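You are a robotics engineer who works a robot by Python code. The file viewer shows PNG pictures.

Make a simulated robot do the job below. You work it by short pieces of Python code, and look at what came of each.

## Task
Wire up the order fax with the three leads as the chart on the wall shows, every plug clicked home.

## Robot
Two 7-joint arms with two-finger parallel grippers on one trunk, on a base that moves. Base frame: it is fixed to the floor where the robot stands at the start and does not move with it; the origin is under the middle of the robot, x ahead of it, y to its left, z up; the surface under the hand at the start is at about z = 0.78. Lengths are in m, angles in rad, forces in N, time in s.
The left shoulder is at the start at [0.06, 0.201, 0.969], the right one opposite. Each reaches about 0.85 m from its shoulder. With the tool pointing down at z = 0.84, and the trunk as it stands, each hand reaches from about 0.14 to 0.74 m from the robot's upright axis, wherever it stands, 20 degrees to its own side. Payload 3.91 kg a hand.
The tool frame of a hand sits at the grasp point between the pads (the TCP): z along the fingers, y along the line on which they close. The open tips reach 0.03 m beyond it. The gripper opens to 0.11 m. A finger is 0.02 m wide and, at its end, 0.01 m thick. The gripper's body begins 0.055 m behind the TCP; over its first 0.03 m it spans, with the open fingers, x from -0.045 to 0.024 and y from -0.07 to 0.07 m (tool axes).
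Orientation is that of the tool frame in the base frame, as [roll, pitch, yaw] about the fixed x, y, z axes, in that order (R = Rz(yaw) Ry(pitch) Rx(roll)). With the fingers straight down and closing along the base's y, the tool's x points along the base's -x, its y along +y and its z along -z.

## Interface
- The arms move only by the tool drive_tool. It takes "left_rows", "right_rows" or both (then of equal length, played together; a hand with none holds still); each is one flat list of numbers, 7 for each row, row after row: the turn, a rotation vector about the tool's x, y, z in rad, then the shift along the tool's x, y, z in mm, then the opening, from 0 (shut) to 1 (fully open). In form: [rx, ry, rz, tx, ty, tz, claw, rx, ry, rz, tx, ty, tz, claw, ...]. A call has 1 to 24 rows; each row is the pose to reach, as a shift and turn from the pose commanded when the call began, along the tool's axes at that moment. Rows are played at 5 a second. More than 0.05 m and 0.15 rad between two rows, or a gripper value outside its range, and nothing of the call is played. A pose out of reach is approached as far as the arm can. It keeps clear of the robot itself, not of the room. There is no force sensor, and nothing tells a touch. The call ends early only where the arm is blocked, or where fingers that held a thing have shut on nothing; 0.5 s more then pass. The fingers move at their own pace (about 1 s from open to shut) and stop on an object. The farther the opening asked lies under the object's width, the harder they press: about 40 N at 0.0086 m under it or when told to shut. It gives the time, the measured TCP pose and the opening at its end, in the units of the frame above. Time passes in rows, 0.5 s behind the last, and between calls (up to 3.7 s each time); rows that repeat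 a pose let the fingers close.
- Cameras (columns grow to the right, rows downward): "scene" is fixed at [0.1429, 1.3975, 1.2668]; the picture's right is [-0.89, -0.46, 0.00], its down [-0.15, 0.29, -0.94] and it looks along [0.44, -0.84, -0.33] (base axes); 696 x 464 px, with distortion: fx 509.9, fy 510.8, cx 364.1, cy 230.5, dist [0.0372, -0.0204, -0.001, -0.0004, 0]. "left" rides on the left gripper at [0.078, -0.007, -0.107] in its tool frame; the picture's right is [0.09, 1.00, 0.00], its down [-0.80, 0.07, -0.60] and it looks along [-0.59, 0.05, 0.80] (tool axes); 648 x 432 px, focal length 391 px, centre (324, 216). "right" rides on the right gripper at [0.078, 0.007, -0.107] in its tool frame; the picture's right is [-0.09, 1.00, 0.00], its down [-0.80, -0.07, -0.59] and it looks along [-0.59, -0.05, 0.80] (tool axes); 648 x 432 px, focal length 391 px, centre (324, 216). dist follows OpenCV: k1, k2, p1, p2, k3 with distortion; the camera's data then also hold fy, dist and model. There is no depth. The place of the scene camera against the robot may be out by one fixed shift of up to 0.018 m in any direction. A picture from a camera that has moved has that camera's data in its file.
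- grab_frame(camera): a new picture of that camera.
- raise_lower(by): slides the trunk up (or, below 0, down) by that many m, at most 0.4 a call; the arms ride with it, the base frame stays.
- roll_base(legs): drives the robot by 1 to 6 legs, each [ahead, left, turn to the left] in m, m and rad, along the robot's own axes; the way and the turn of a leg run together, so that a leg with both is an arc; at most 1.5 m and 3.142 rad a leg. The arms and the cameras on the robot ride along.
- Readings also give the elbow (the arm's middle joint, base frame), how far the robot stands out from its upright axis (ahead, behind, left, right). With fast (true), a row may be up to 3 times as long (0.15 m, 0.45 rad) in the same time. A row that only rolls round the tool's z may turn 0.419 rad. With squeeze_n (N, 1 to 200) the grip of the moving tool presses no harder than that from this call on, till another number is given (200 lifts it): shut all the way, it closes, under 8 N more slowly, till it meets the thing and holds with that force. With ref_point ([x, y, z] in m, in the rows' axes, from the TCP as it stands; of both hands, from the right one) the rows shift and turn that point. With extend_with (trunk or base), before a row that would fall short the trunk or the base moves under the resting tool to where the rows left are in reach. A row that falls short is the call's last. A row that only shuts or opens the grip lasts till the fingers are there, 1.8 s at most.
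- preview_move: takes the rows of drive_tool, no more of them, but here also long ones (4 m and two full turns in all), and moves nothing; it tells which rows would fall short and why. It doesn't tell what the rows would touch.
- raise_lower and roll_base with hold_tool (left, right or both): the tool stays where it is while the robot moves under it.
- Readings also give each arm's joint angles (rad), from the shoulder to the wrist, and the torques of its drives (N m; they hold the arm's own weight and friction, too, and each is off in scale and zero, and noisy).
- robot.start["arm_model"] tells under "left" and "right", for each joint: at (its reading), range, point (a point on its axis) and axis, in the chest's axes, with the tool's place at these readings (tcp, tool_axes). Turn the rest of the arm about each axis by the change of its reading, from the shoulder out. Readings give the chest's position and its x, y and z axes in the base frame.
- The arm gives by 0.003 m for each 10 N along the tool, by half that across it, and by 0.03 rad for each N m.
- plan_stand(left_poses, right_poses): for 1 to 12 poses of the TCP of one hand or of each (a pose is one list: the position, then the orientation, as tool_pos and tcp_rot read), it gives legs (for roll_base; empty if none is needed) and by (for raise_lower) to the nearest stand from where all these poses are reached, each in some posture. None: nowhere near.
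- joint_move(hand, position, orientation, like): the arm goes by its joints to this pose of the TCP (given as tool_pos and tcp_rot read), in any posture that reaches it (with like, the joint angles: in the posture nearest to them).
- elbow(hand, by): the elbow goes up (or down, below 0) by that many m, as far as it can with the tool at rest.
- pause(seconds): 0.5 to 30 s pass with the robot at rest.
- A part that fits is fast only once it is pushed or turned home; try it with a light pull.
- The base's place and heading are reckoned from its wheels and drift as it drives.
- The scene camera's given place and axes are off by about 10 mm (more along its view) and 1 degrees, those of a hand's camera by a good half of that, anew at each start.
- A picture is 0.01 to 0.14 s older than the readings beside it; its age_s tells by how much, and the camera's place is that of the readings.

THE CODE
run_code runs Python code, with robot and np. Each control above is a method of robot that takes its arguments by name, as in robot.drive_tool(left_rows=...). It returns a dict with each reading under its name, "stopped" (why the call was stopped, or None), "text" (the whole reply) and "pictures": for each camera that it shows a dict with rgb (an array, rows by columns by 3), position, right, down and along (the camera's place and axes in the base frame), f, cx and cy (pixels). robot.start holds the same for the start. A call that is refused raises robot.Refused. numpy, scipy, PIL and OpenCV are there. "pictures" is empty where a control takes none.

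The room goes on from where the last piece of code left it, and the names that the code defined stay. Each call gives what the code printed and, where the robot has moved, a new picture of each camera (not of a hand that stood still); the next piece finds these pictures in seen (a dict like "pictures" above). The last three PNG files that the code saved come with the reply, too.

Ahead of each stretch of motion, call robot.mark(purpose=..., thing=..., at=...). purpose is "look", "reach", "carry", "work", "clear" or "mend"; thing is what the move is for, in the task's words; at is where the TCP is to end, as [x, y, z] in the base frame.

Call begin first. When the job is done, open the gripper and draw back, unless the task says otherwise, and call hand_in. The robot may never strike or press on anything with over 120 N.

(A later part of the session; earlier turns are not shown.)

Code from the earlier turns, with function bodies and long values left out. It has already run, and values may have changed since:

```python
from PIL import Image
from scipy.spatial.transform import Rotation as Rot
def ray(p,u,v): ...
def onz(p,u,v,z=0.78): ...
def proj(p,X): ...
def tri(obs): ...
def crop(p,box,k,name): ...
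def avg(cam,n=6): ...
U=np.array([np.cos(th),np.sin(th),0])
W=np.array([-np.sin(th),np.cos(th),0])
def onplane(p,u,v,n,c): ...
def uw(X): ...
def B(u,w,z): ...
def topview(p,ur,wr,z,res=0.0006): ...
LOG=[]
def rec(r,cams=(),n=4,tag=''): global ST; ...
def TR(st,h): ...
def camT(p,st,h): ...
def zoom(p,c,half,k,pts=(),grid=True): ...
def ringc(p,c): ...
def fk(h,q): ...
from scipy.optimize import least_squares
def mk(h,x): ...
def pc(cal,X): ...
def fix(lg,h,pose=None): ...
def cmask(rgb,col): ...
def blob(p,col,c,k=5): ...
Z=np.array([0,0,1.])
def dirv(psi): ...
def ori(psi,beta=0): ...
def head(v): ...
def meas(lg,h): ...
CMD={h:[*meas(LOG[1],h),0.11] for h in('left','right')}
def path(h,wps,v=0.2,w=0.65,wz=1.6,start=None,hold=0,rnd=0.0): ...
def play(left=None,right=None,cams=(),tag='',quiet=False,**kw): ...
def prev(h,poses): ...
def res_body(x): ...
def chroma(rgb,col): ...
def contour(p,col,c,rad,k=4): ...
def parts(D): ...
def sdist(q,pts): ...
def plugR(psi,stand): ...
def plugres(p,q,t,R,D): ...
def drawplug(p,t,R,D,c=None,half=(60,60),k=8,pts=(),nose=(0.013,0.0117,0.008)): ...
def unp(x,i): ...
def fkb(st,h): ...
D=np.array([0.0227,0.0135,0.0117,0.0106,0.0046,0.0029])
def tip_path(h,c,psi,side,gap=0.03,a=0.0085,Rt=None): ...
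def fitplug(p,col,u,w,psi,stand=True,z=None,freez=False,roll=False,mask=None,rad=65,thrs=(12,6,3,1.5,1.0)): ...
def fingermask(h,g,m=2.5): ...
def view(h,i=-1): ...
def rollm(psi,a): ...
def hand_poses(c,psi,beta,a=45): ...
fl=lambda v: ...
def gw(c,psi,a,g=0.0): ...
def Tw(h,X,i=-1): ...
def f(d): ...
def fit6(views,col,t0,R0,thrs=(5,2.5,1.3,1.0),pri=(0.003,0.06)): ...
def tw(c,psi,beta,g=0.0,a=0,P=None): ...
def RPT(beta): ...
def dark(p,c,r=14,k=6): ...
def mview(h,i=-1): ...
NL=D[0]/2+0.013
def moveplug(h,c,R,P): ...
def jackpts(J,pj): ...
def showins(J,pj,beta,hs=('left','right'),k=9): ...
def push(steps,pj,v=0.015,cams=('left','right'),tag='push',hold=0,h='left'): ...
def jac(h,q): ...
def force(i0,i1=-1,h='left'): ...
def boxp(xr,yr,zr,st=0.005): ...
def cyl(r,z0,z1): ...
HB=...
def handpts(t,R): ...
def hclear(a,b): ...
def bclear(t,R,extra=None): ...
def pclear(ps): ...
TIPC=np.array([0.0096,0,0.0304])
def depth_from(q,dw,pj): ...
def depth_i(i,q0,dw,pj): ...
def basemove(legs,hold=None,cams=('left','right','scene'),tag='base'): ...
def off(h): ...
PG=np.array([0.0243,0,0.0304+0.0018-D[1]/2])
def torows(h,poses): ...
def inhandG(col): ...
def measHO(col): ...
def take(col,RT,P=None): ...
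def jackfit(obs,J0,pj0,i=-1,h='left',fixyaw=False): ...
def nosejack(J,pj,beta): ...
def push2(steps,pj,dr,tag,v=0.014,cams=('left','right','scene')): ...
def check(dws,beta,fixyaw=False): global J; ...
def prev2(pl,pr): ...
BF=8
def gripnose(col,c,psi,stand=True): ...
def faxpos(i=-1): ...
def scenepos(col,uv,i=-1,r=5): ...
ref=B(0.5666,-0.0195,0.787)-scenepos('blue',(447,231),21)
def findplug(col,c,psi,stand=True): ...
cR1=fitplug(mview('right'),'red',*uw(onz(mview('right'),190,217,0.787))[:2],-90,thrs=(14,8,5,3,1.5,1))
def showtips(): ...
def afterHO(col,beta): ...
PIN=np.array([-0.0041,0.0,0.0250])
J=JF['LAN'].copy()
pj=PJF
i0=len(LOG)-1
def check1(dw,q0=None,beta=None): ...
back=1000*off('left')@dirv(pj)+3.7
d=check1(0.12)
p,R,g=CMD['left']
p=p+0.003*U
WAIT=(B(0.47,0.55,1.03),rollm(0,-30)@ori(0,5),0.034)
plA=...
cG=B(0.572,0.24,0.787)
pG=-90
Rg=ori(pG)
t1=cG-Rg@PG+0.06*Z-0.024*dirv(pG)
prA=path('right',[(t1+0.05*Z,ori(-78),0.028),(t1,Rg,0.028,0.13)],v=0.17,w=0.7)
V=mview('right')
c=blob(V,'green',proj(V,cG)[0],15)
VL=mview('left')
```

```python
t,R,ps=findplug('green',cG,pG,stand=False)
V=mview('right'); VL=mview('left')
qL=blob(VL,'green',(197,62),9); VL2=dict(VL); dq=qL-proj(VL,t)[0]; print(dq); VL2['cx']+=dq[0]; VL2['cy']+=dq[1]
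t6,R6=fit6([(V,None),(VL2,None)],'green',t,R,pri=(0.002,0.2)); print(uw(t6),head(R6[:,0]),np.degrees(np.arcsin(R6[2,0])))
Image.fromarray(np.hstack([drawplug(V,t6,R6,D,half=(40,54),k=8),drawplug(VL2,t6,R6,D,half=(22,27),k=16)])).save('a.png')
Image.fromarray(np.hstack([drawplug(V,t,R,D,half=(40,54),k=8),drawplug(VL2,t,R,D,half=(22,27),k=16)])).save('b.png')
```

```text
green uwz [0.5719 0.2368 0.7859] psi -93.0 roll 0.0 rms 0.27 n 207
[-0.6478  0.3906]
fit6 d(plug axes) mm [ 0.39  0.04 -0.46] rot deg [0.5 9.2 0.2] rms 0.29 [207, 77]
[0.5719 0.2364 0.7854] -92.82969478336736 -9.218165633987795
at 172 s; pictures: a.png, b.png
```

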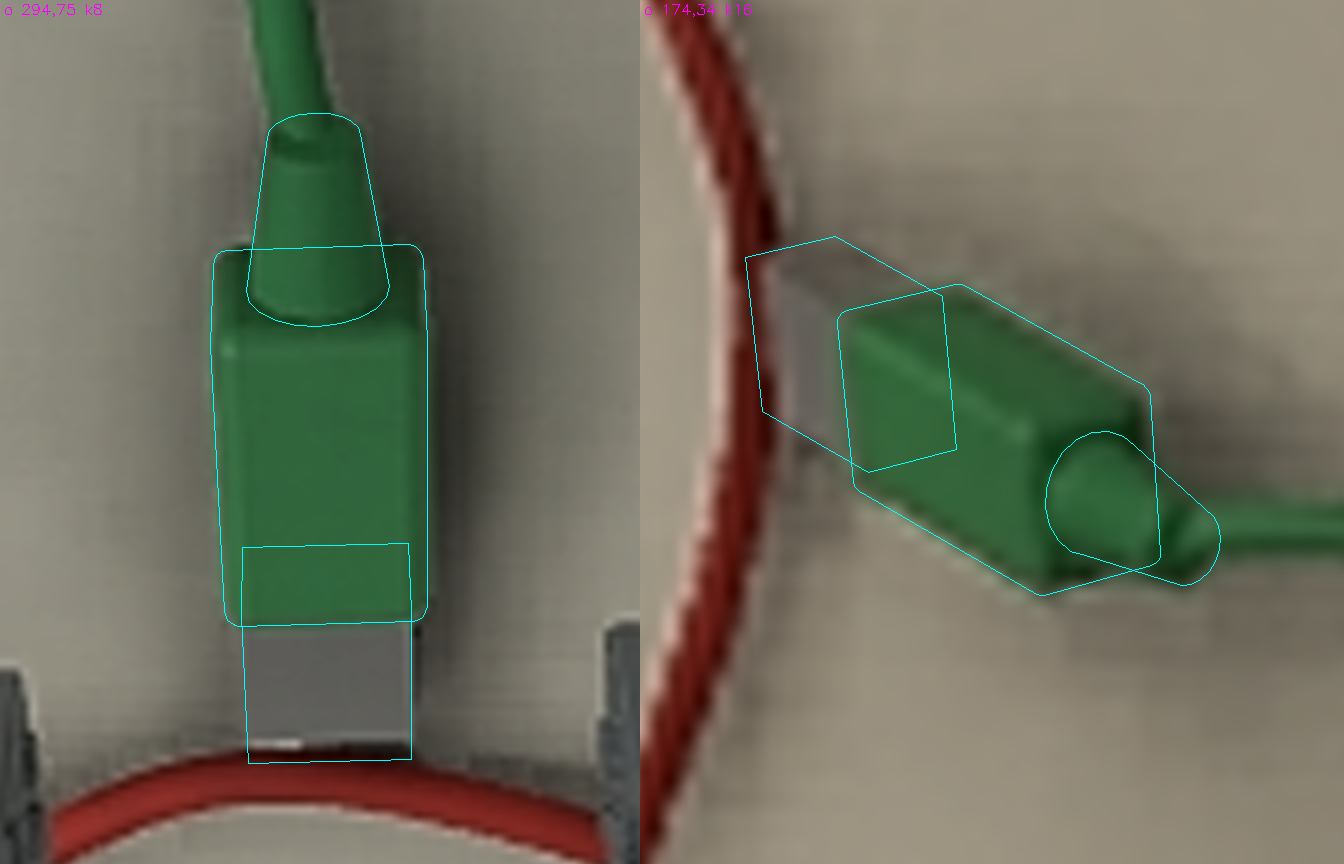

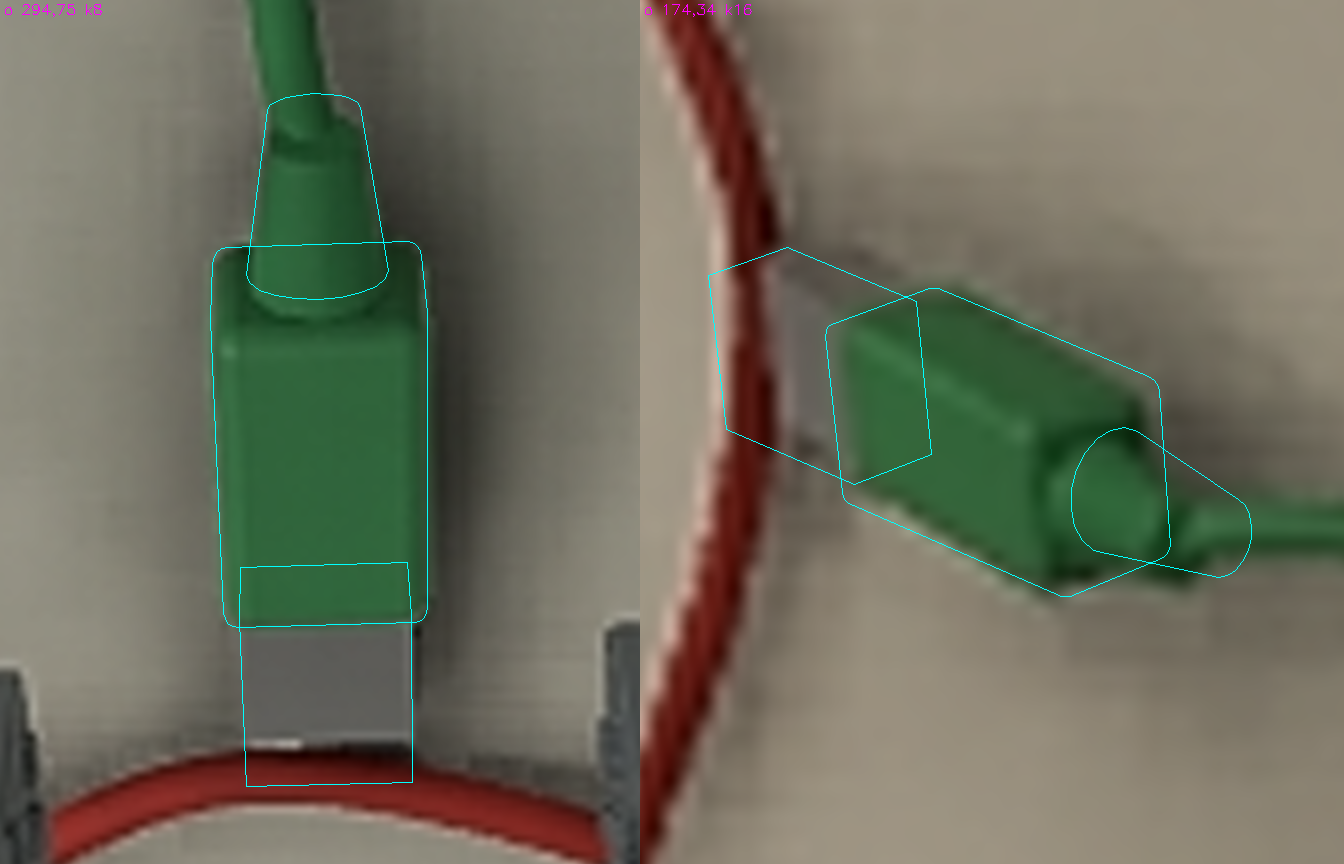

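```python
def plugRp(psi,gam): return plugR(psi,False)@Rot.from_rotvec([0,np.radians(gam),0]).as_matrix()
D0=D.copy()
cG=onz(V,*proj(V,t6)[0],0.7887); pG=-92.8; print(uw(cG))
PE=np.array([-0.002,0,0.0285]); Rl=ori(pG,16); tl=cG-Rl@PE
print('rear pad corner height',(tl+Rl@TIPC)[2]-0.78)
cR=cR1[0]; pR=cR1[2]; Rg=ori(pR); t1=cR-Rg@PG+0.05*Z-0.015*dirv(pR)
prA=path('right',[(t1,Rg,0.026)],v=0.2)
plA=[tuple(CMD['left'])]*2+path('left',[(tl-0.10*Rl[:,2]+0.02*W,ori(-80,14),0.03),(tl-0.035*Rl[:,2],Rl,0.03,0.09)],v=0.16,w=0.7)
assert prev2(plA,prA)
robot.mark(purpose='reach',thing='green lead plug',at=fl(tl))
play(left=plA,right=prA,cams=('left','right','scene'),tag='overG1L')
VL=mview('left'); c=onz(VL,*blob(VL,'green',proj(VL,cG)[0],19),0.7887)
t6,R6=fit6([(VL,fingermask('left',0.03))],'green',c,plugRp(pG,12),thrs=(9,5,2.5,1.3,1.0),pri=(0.0005,0.1)); print(uw(c),uw(t6),head(R6[:,0]),np.degrees(np.arcsin(R6[2,0])))
Image.fromarray(drawplug(VL,t6,R6,D,half=(45,54),k=8)).save('a.png')
```

```text
[0.572  0.2378 0.7887]
rear pad corner height 0.0036762094502399423
n 19 hands 0.165 L {} R {}
every row is in reach
61 overG1L left uwz [0.5718 0.2576 0.8497] err mm [-1.1  0.4  0.5] rot [-0.0017 -0.0057 -0.0001] gap 0.0298 q [-0.599, 0.853, -0.218, 1.499, 0.143, 0.84, -1.248] tq [-6.37, -17.76, 0.56, -5.74, 0.28, -0.1, -0.06] chest [0.0122, 0.3284, 0.9675]
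61 overG1L right uwz [ 0.4836 -0.0299  0.8635] err mm [-0.4  1.5  1.3] rot [-0.001   0.0007  0.005 ] gap 0.0278 q [-0.698, 0.737, -1.391, 1.887, 0.539, 0.941, 0.637] tq [-4.79, -8.91, -1.37, -5.57, 0.06, 0.19, 0.0] chest [0.0122, 0.3284, 0.9675]
fit6 d(plug axes) mm [ 1.77 -0.17 -0.18] rot deg [ 1.8 -2.   0.2] rms 0.41 [183]
[0.5725 0.2408 0.7887] [0.5722 0.2391 0.7882] -92.61338069925995 -9.995388718691604
at 177 s; pictures: scene, right, left, a.png
```

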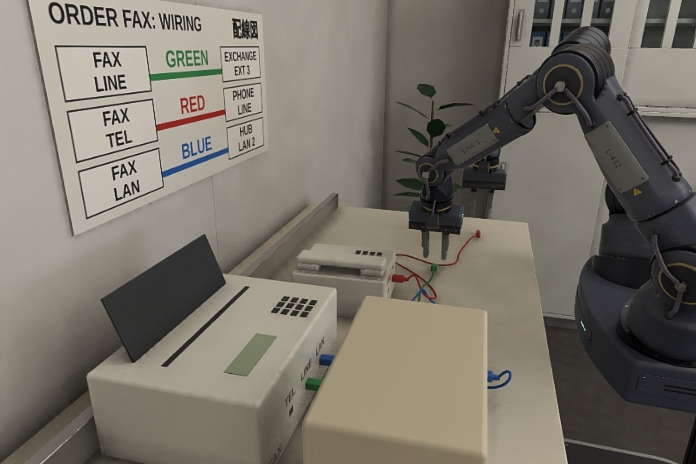

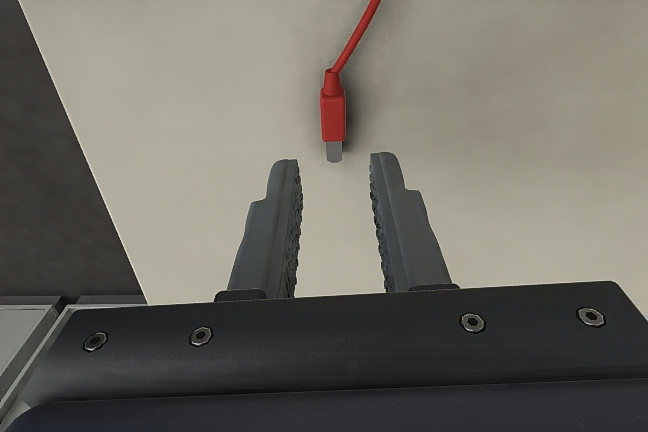

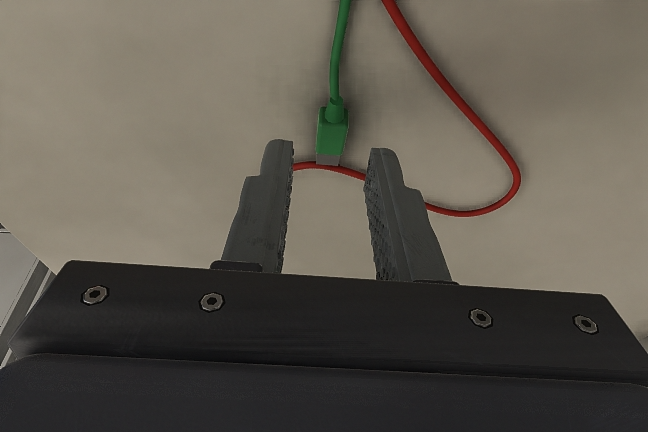

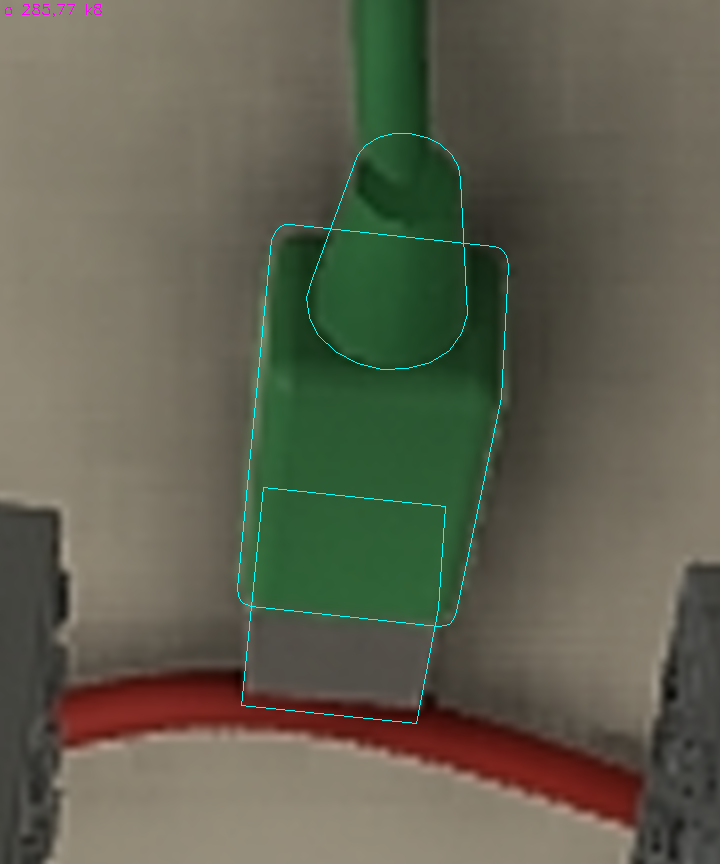

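```python
cG=B(0.5722,0.2387,0.788); PE=np.array([-0.003,0,0.0285]); Rl=ori(-92.7,16); tl=cG-Rl@PE+0.5*off('left')
play(left=path('left',[(tl,Rl,0.028,0.05)])+[(tl,Rl,0.0)],cams=('left','scene'),tag='gripG1L',squeeze_n=60)
VL=mview('left'); tm,Rm=meas(LOG[-1],'left')
ims=[]
for b in(25,28,31):
    tP,RPm=fit6([(VL,fingermask('left',0.013))],'green',tm+Rm@PE,Rm@RPT(b),pri=(0.0007,0.001)); print(Rm.T@(tP-tm))
    ims.append(drawplug(VL,tP,RPm,D,c=(330,172),half=(24,48),k=10))
Image.fromarray(np.hstack(ims)).save('a.png')
```

```text
62 gripG1L left uwz [0.5727 0.2484 0.8152] err mm [-0.6 -0.8  0.8] rot [ 0.001  -0.0049  0.0006] gap 0.0129 q [-0.579, 0.927, -0.199, 1.499, 0.148, 0.766, -1.255] tq [-6.76, -18.19, 0.52, -5.65, 0.27, -0.12, -0.03] chest [0.0123, 0.3283, 0.9675]
fit6 d(plug axes) mm [ 2.2   0.09 -2.05] rot deg [-0.  0.  0.] rms 0.53 [72]
[-0.0041  0.0001  0.0313]
fit6 d(plug axes) mm [-1.03 -0.2   0.14] rot deg [-0. -0.  0.] rms 0.28 [69]
[-0.0022 -0.0002  0.0279]
fit6 d(plug axes) mm [-5.14 -0.63  2.39] rot deg [-0. -0.  0.] rms 1.00 [63]
[ 0.0002 -0.0006  0.0238]
at 179 s; pictures: scene, left, a.png
```

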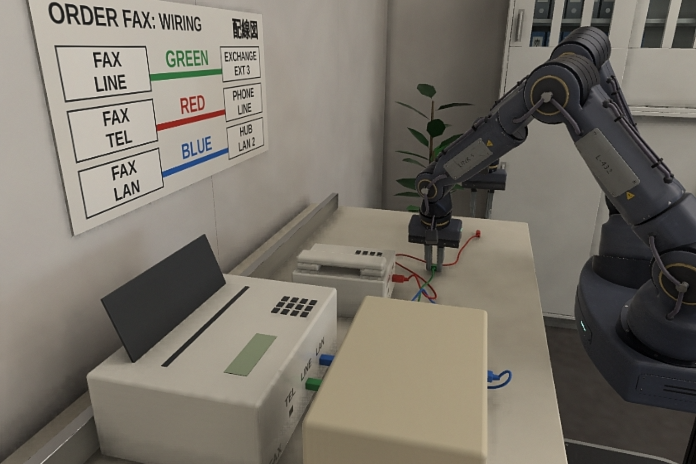

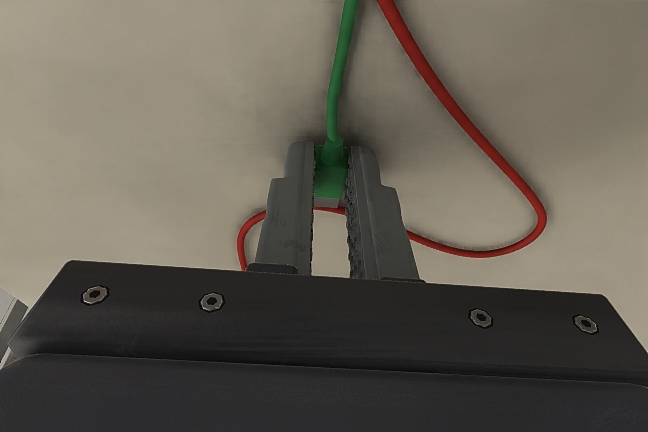

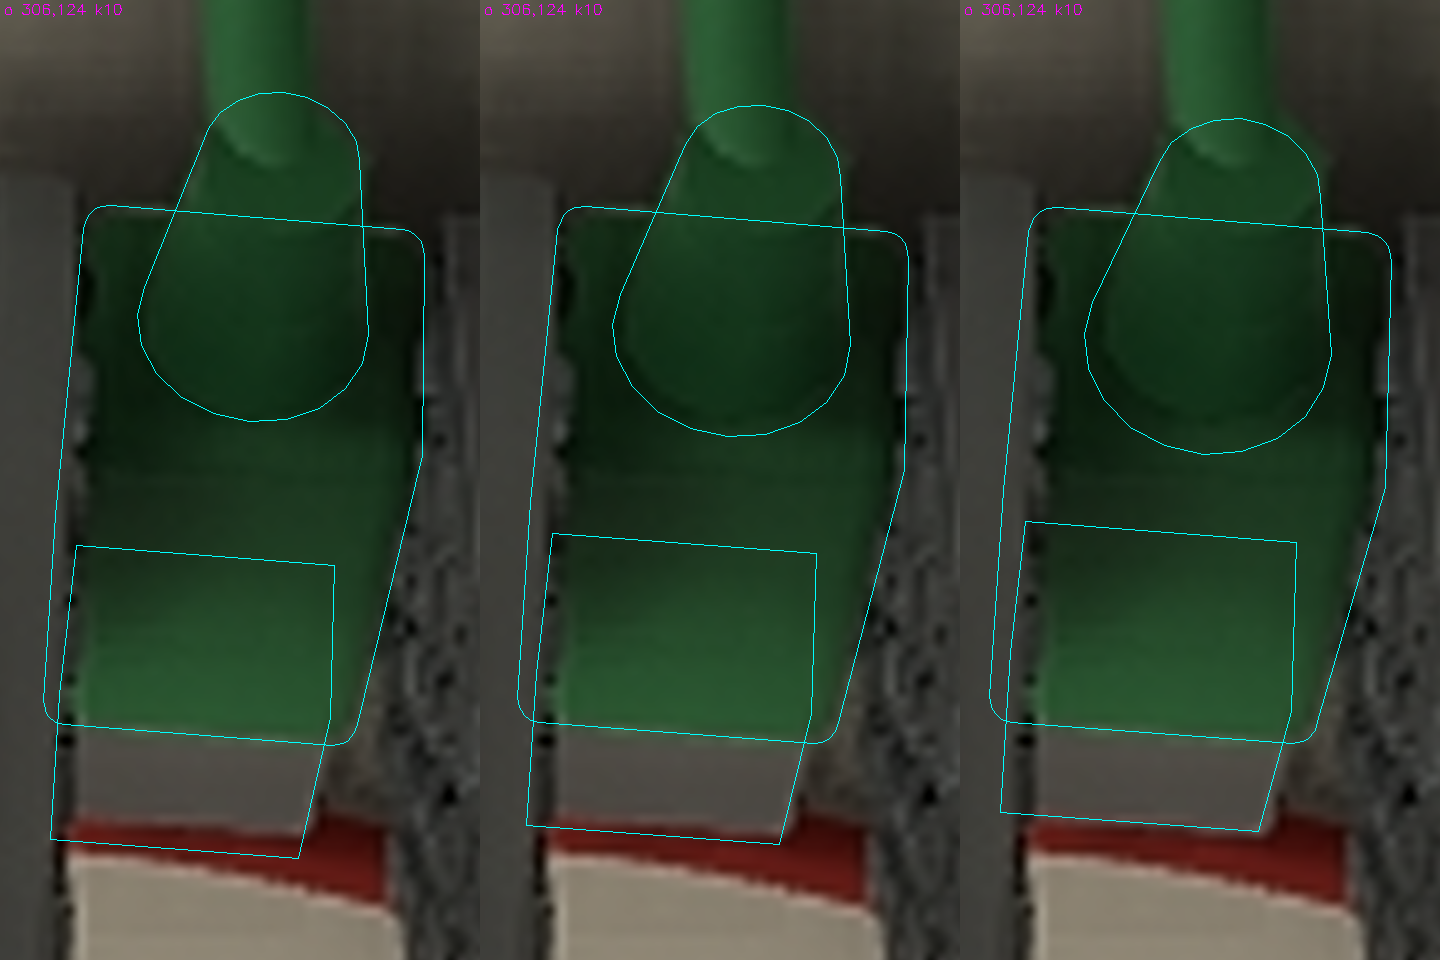

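```python
PIN=np.array([-0.0026,-0.0001,0.0285]); BE=27.5
JE=B(0.4635,0.865,0.8207)
p,R,g=CMD['left']
pl=path('left',[(p+0.03*Z+0.01*W,R,0,0.08),tw(B(0.57,0.38,0.98),-62,20,P=PIN),tw(B(0.55,0.60,1.03),-25,25,P=PIN),tw(B(0.43,0.70,0.99),-4,BE,P=PIN),tw(B(0.40,0.77,0.91),0,BE,P=PIN)+(0.12,)],v=0.18)
assert prev2(pl,[tuple(CMD['right'])])
robot.mark(purpose='carry',thing='green lead plug to exchange EXT 3',at=fl(tw(JE-0.012*U,0,BE,P=PIN)[0]))
play(left=pl,cams=('left','scene'),tag='ext0')
Image.fromarray(zoom(LOG[-1]['pics']['scene'],(430,320),(140,110),5)).save('b.png')
```

```text
n 25 hands 0.167 L {'phone': 0.04, 'desk': 0.035} R {}
every row is in reach
63 ext0 left uwz [0.3855 0.7714 0.9331] err mm [ 1.   1.3 -1. ] rot [ 0.005  -0.0042  0.0024] gap 0.0127 q [-0.443, -0.483, -1.023, 2.098, -0.553, 0.75, -0.424] tq [0.64, 5.79, 2.35, -5.31, 0.08, -0.47, 0.0] chest [0.0103, 0.3297, 0.9696]
at 185 s; pictures: scene, left, b.png
```

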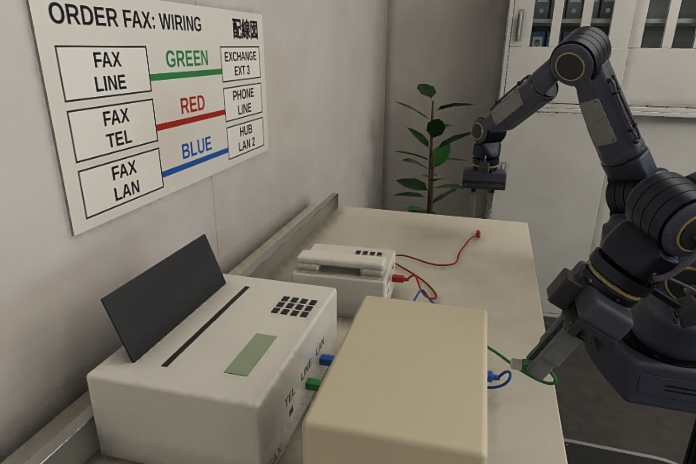

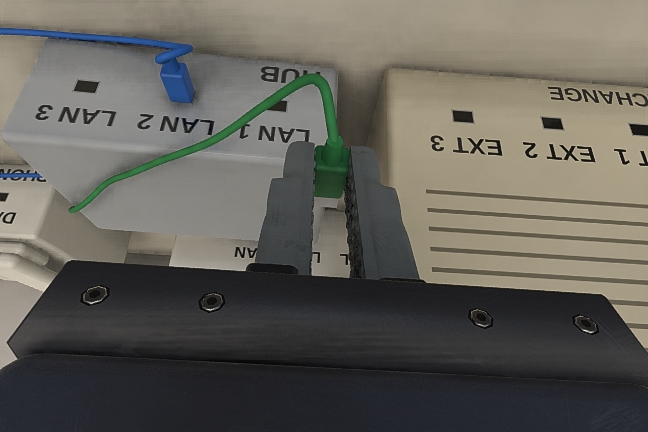

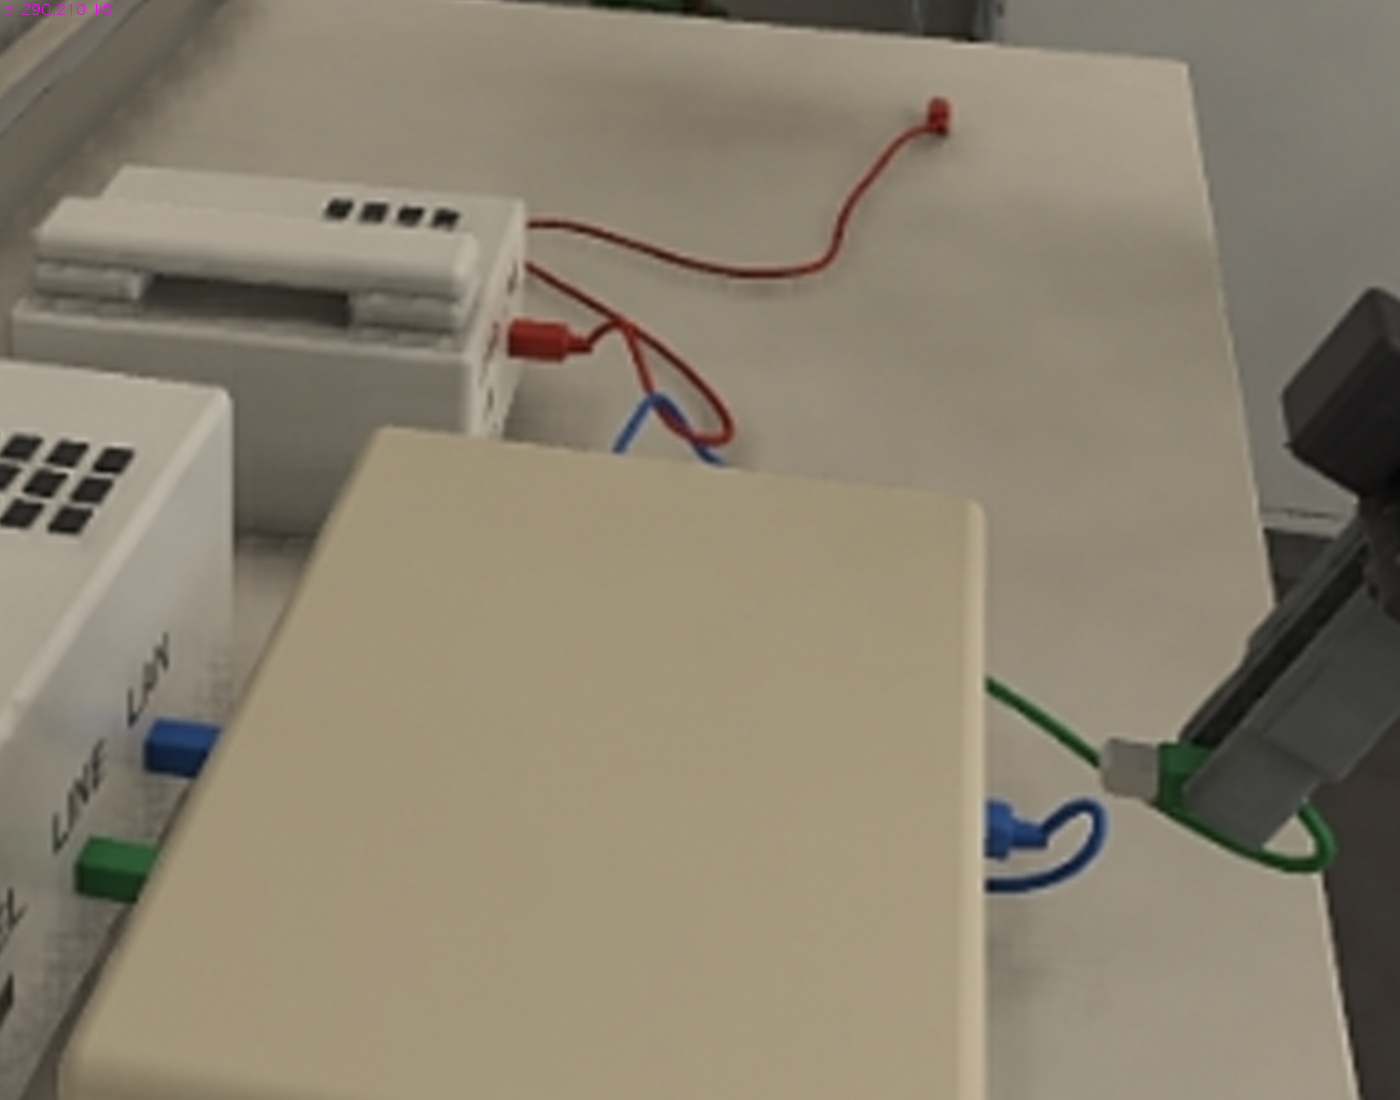

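```python
J,pj=jackfit([(0,(463,117)),(0.06,(552,123))],JE,0)
V=mview('left'); a,b=onz(V,392,68),onz(V,647,86); print('bottom edge',uw(a),uw(b),head(b-a)-90)
a,b=onz(V,*dark(V,(463,117),22),0.8207),onz(V,*dark(V,(552,123),22),0.8207); print(uw(a),uw(b),np.linalg.norm(a-b))
J=a; assert np.linalg.norm(J-JE)<0.01 and abs(pj)<3
Rj=ori(pj,BE); t1=J-dirv(pj)*(NL+0.007)-Rj@PIN+0.7*off('left')
pl=path('left',[(t1-0.02*dirv(pj)+0.004*Z,Rj,0,0.08),(t1,Rj,0,0.04)])
assert prev2(pl,[tuple(CMD['right'])])
play(left=pl,cams=('left','scene'),tag='ext1'); i0=len(LOG)-1
e=check((0.06,0.12),BE); showins(J,pj,BE,hs=('left',))
Image.fromarray(zoom(LOG[-1]['pics']['scene'],(430,350),(140,110),5)).save('b.png')
```

```text
jack [0.4602 0.8612 0.8212 1.0266] [ 0.     -0.0001 -0.      0.0001  0.0103] [462.4936 116.1717 551.8991 122.9487]
bottom edge [0.4642 0.8165 0.78  ] [0.4588 1.     0.78  ] 1.6716512249970208
[0.4607 0.8614 0.8207] [0.4597 0.9216 0.8207] 0.06016055780413785
n 13 hands 0.64 L {'exch': 0.037} R {}
every row is in reach
64 ext1 left uwz [0.4145 0.8597 0.8444] err mm [ 1.2 -0.  -1.1] rot [0.0031 0.     0.004 ] gap 0.0127 q [-1.059, -0.564, -1.785, 1.878, -0.672, 0.606, -0.529] tq [-0.2, 13.76, 2.59, -3.93, -0.05, -0.49, 0.0] chest [0.0104, 0.33, 0.9696]
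jack [0.4608 0.8609 0.8214 1.1006] [ 0.     -0.     -0.      0.      0.0007] [446.0178 217.3861 564.4008 225.9103]
nose-jack (fwd,left,up) mm [-6.6 -0.7 -1.1] yaw diff -0.3
force by hand (u,w,z) N [0. 0. 0.]
nose-jack (fwd,left,up) mm [-6.6 -0.7 -1.1]
at 188 s; pictures: scene, left, a.png, b.png
```

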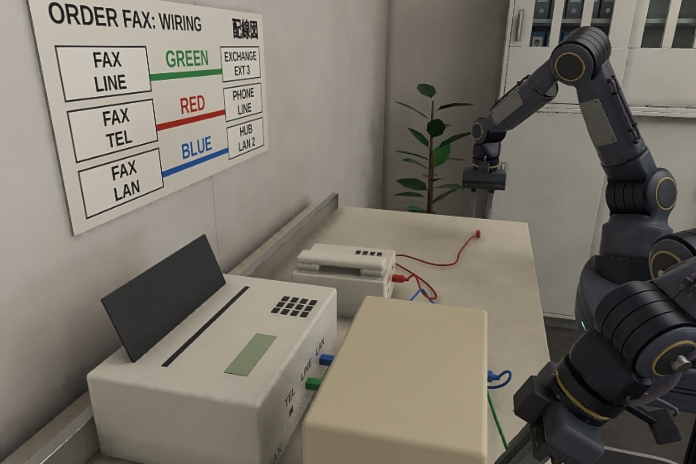

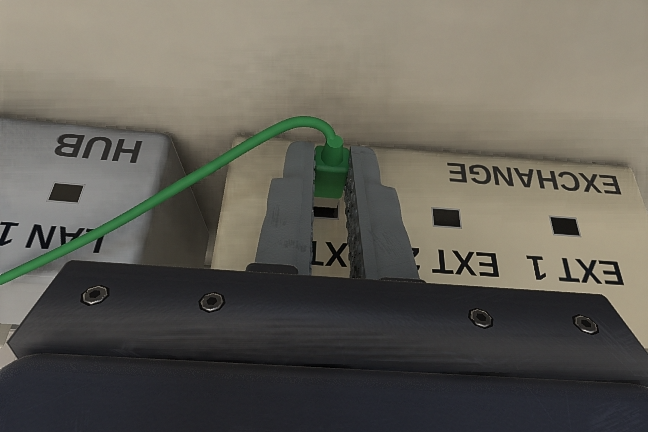

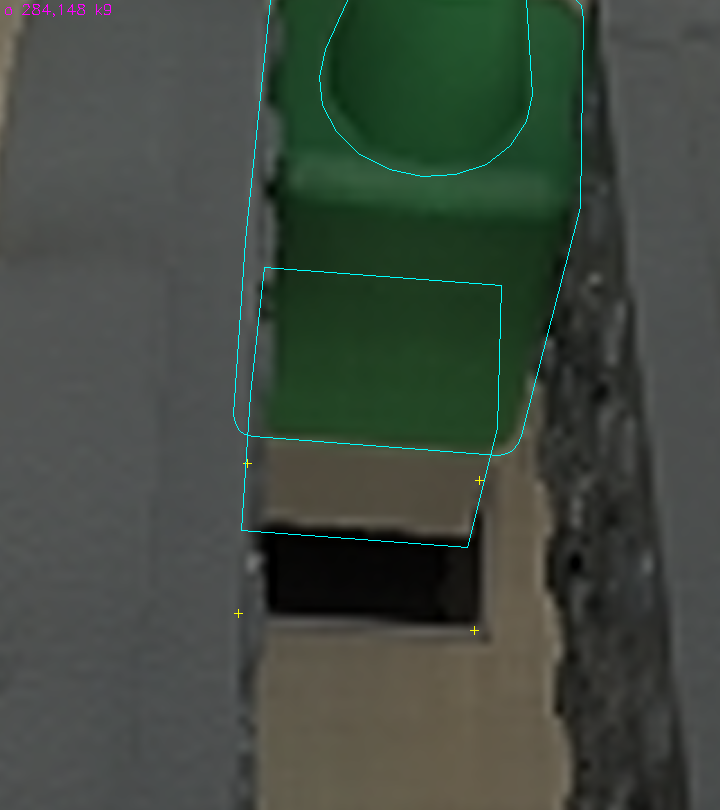

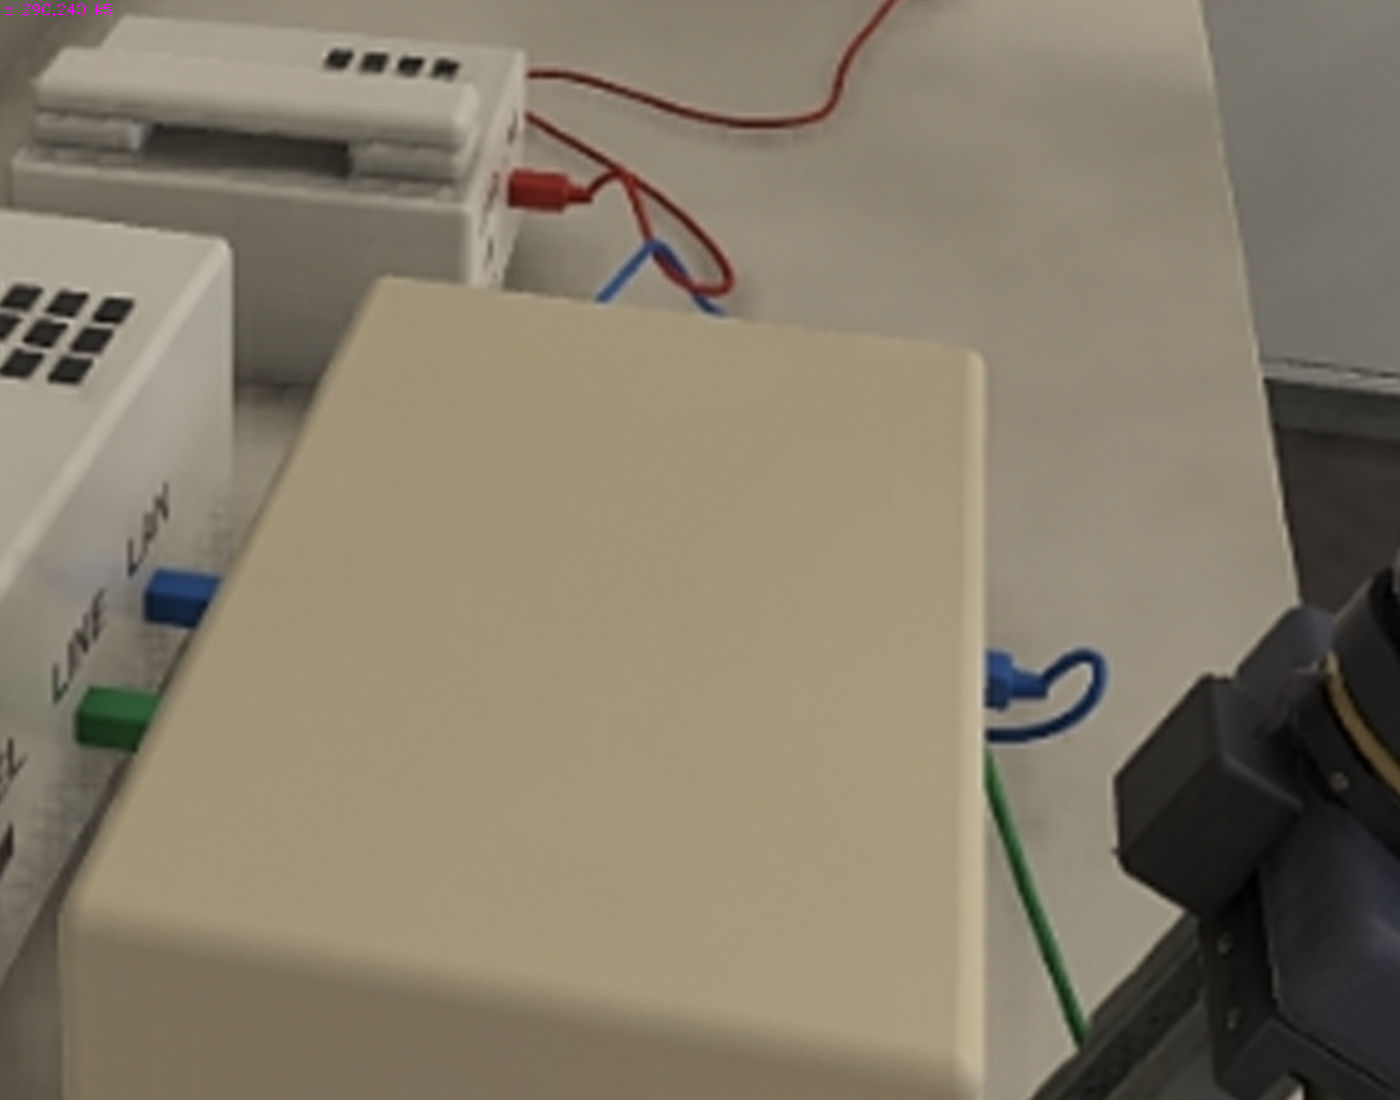

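```python
print(len(LOG), i0, uw(J), pj, BE, PIN)
print(uw(CMD['left'][0]), CMD['left'][2], uw(CMD['right'][0]), CMD['right'][2])
```

```text
65 64 [0.4608 0.8609 0.8214] 1.0266108017389055 27.5 [-0.0026 -0.0001  0.0285]
[0.4132 0.8597 0.8455] 0.0 [ 0.4839 -0.0314  0.8622] 0.026
at 188 s; pictures: none, as the robot has not moved
```

```python
robot.mark(purpose='work',thing='green plug into exchange EXT 3',at=list(CMD['left'][0]+dirv(pj)*0.021))
r=push2([(3,0.9,0.9),(18,0,0)],pj,None,'ext2')
check((0.06,0.12),BE); print(uw(J), 1000*uw(off('left')))
showins(J,pj,BE,hs=('left',))
```

```text
65 ext2 left uwz [0.4314 0.8607 0.8467] err mm [-2.9 -0.3  0.4] rot [0.002  0.0081 0.0044] gap 0.0127 q [-1.148, -0.559, -1.833, 1.84, -0.689, 0.623, -0.485] tq [-5.53, 13.71, 4.33, -4.86, 0.61, -1.64, 0.01] chest [0.0095, 0.3301, 0.9696]
jack [0.4609 0.8609 0.8218 1.114 ] [ 0.     -0.     -0.      0.      0.0009] [457.1774 198.2614 584.7395 207.6334]
nose-jack (fwd,left,up) mm [10.1  0.1  0.5] yaw diff -0.3
force by hand (u,w,z) N [ 8.4 -1.2 -1.5]
[0.4609 0.8609 0.8218] [ 2.8519  0.3019 -0.3527]
nose-jack (fwd,left,up) mm [10.1  0.1  0.5]
at 191 s; pictures: scene, left, a.png
```

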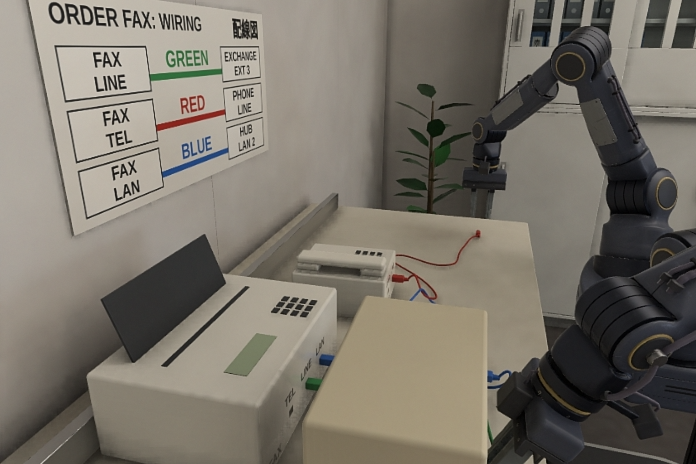

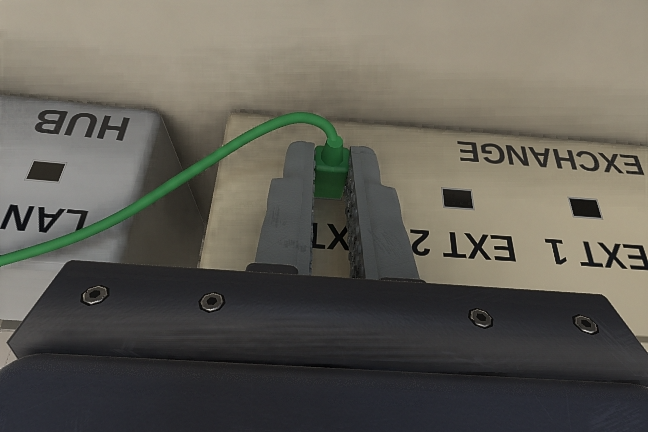

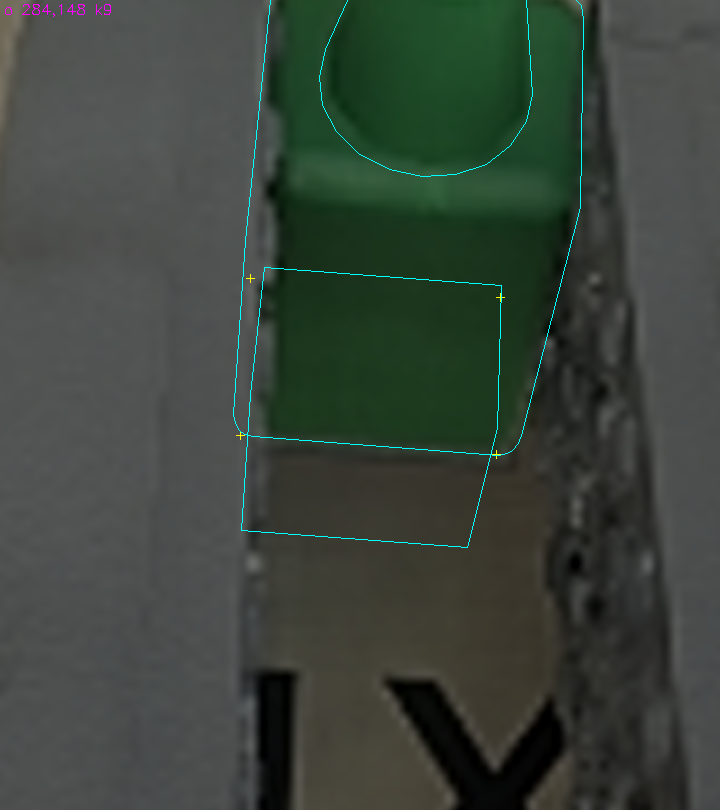

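```python
r=push2([(5,0,0)],pj,None,'ext3',v=0.008)
check((0.06,0.12),BE); print(uw(J), 1000*uw(off('left')))
```

```text
66 ext3 left uwz [0.4321 0.8601 0.8458] err mm [-7.1 -1.  -0.6] rot [0.0042 0.0139 0.0036] gap 0.0127 q [-1.162, -0.56, -1.841, 1.831, -0.691, 0.632, -0.478] tq [-7.95, 13.4, 4.91, -5.42, 0.63, -2.65, 0.01] chest [0.0084, 0.3286, 0.9685]
jack [0.4598 0.8601 0.8208 1.1158] [ 0.     -0.     -0.      0.      0.0009] [458.4777 196.9559 587.2882 206.6838]
nose-jack (fwd,left,up) mm [11.8  0.2  0.3] yaw diff -0.3
force by hand (u,w,z) N [15.5  0.6 -6.1]
[0.4598 0.8601 0.8208] [7.1071 0.9592 0.5929]
at 192 s; pictures: scene
```

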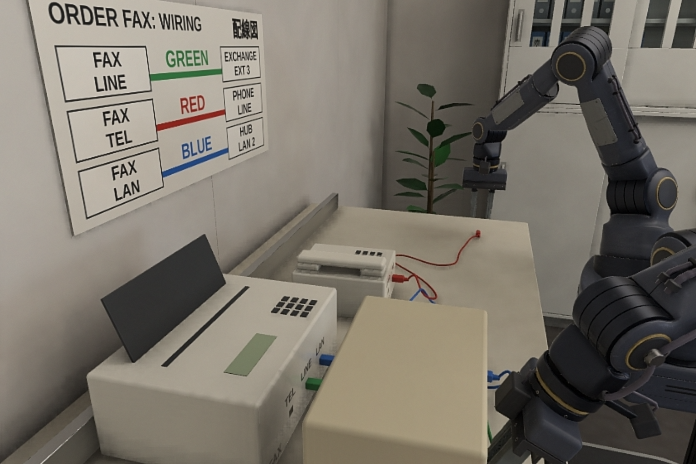

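```python
r=push2([(3,0,0)],pj,None,'ext4',v=0.008)
check((0.06,0.12),BE); print(uw(J), 1000*uw(off('left')))
showins(J,pj,BE,hs=('left',))
```

```text
67 ext4 left uwz [0.4355 0.8595 0.8466] err mm [-6.7 -1.7  0.2] rot [ 0.0034  0.0145 -0.0004] gap 0.0127 q [-1.178, -0.559, -1.85, 1.827, -0.695, 0.63, -0.466] tq [-7.33, 13.57, 5.03, -6.03, 0.53, -2.67, -0.04] chest [0.0085, 0.3287, 0.9685]
jack [0.4636 0.8595 0.8214 2.2017] [ 0.     -0.0001 -0.      0.0001  0.0118] [458.9771 196.1033 589.4492 205.0647]
nose-jack (fwd,left,up) mm [11.4  0.2  0.5] yaw diff -0.1
force by hand (u,w,z) N [14.2  1.2 -4.1]
[0.4636 0.8595 0.8214] [ 6.7009  1.6943 -0.2179]
nose-jack (fwd,left,up) mm [11.4  0.2  0.5]
at 193 s; pictures: scene, left, a.png
```

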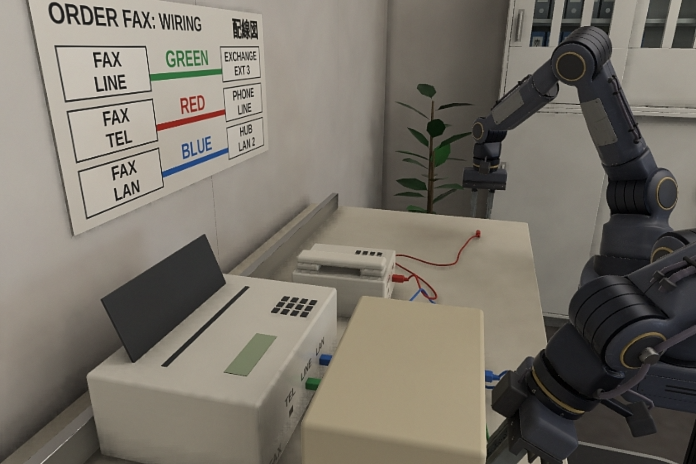

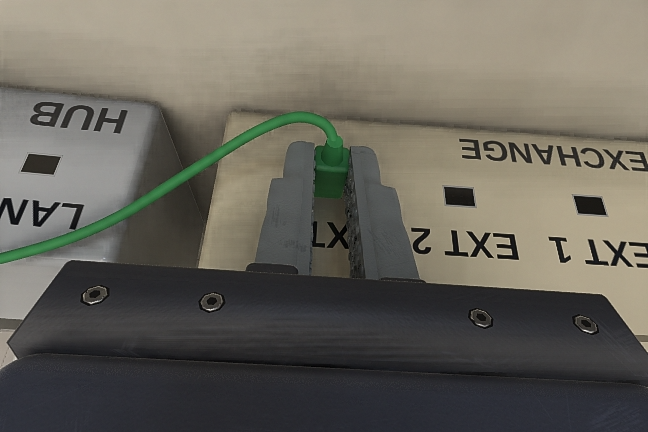

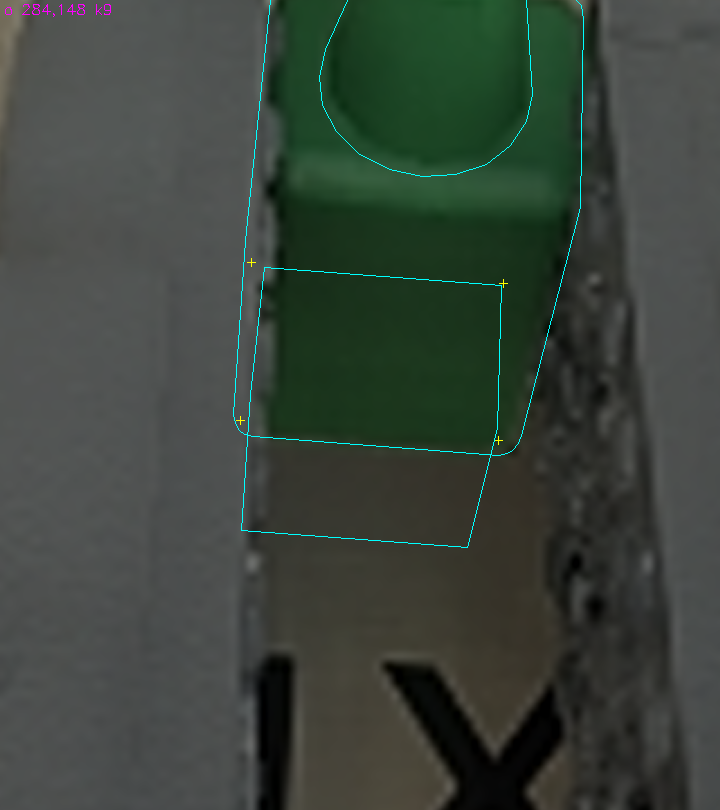

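```python
back=1000*off('left')@dirv(pj)+4.0; lat=-1000*off('left')@dirv(pj+90)*0.5; print(back,lat)
robot.mark(purpose='work',thing='green plug in exchange EXT 3: light pull',at=list(CMD['left'][0]-dirv(pj)*back*1e-3))
r=push2([(-back,lat,0)],pj,None,'ext5',v=0.012)
check((0.06,0.12),BE); print(uw(J), 1000*uw(off('left')))
showins(J,pj,BE,hs=('left',))
```

```text
10.73015294263108 -0.7869652552038752
68 ext5 left uwz [0.4361 0.8595 0.8459] err mm [ 4.5 -0.7 -0.5] rot [ 0.0006 -0.0044  0.0047] gap 0.0127 q [-1.148, -0.562, -1.831, 1.845, -0.691, 0.607, -0.48] tq [1.42, 13.61, 2.27, -3.46, -0.09, 0.06, -0.08] chest [0.0115, 0.3296, 0.9693]
jack [0.4645 0.8596 0.8215 2.0403] [ 0.     -0.0001 -0.      0.0001  0.0101] [458.9762 195.9608 589.3929 204.3884]
nose-jack (fwd,left,up) mm [11.5  0.2  0.5] yaw diff -0.3
force by hand (u,w,z) N [-3.8 -0.9  2.1]
[0.4645 0.8596 0.8215] [-4.5496  0.6881  0.4986]
nose-jack (fwd,left,up) mm [11.5  0.2  0.5]
at 195 s; pictures: scene, a.png
```

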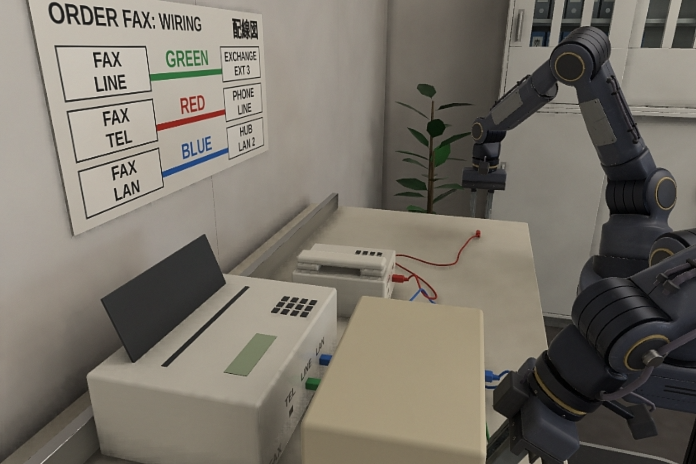

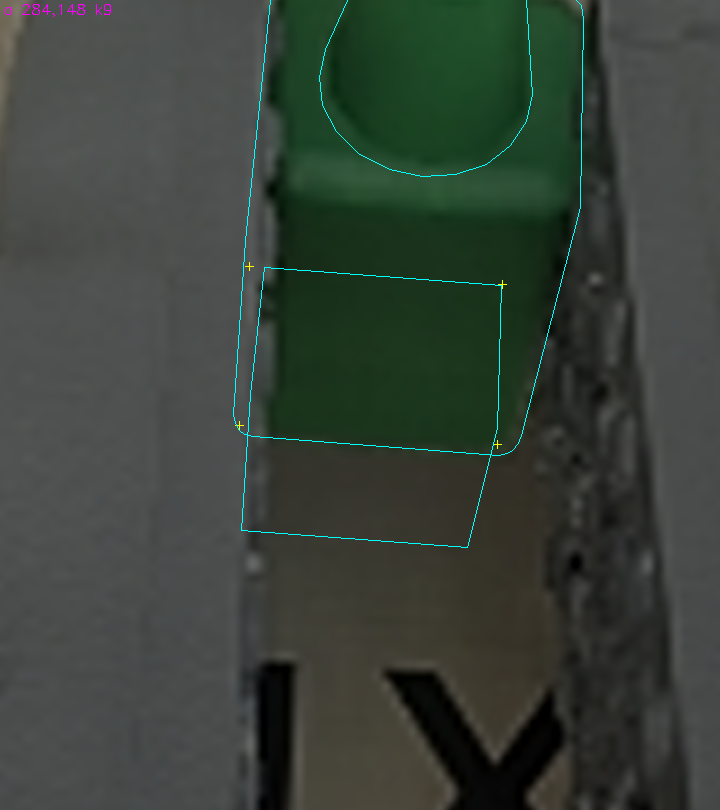

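```python
print(HB.shape if hasattr(HB,'shape') else type(HB))
for z0_ in np.arange(-0.26,-0.04,0.01):
    m_=(HB[:,2]>=z0_)&(HB[:,2]<z0_+0.01)
    if m_.any(): print(round(z0_,3),HB[m_].min(0)[:2],HB[m_].max(0)[:2])
```

```text
(3524, 3)
-0.24 [-0.0449 -0.0449] [0.045 0.045]
-0.23 [-0.0449 -0.0449] [0.045 0.045]
-0.22 [-0.0449 -0.0449] [0.045 0.045]
-0.21 [-0.0449 -0.0449] [0.045 0.045]
-0.2 [-0.0449 -0.0449] [0.045 0.045]
-0.19 [-0.0449 -0.0449] [0.045 0.045]
-0.18 [-0.0449 -0.0449] [0.045 0.045]
-0.17 [-0.0449 -0.0449] [0.045 0.045]
-0.16 [-0.0449 -0.0449] [0.045 0.045]
-0.15 [-0.0449 -0.0449] [0.07  0.045]
-0.14 [-0.0449 -0.0449] [0.105 0.045]
-0.13 [-0.0339 -0.0339] [0.105 0.034]
-0.12 [-0.0339 -0.0339] [0.105 0.034]
-0.11 [-0.046 -0.065] [0.105 0.065]
-0.1 [-0.046 -0.065] [0.105 0.065]
-0.09 [-0.046 -0.065] [0.025 0.065]
-0.08 [-0.046 -0.065] [0.025 0.065]
-0.07 [-0.046 -0.065] [0.025 0.065]
-0.06 [-0.025 -0.065] [0.025 0.065]
-0.05 [-0.013 -0.025] [0.013 0.025]
at 195 s; pictures: none, as the robot has not moved
```

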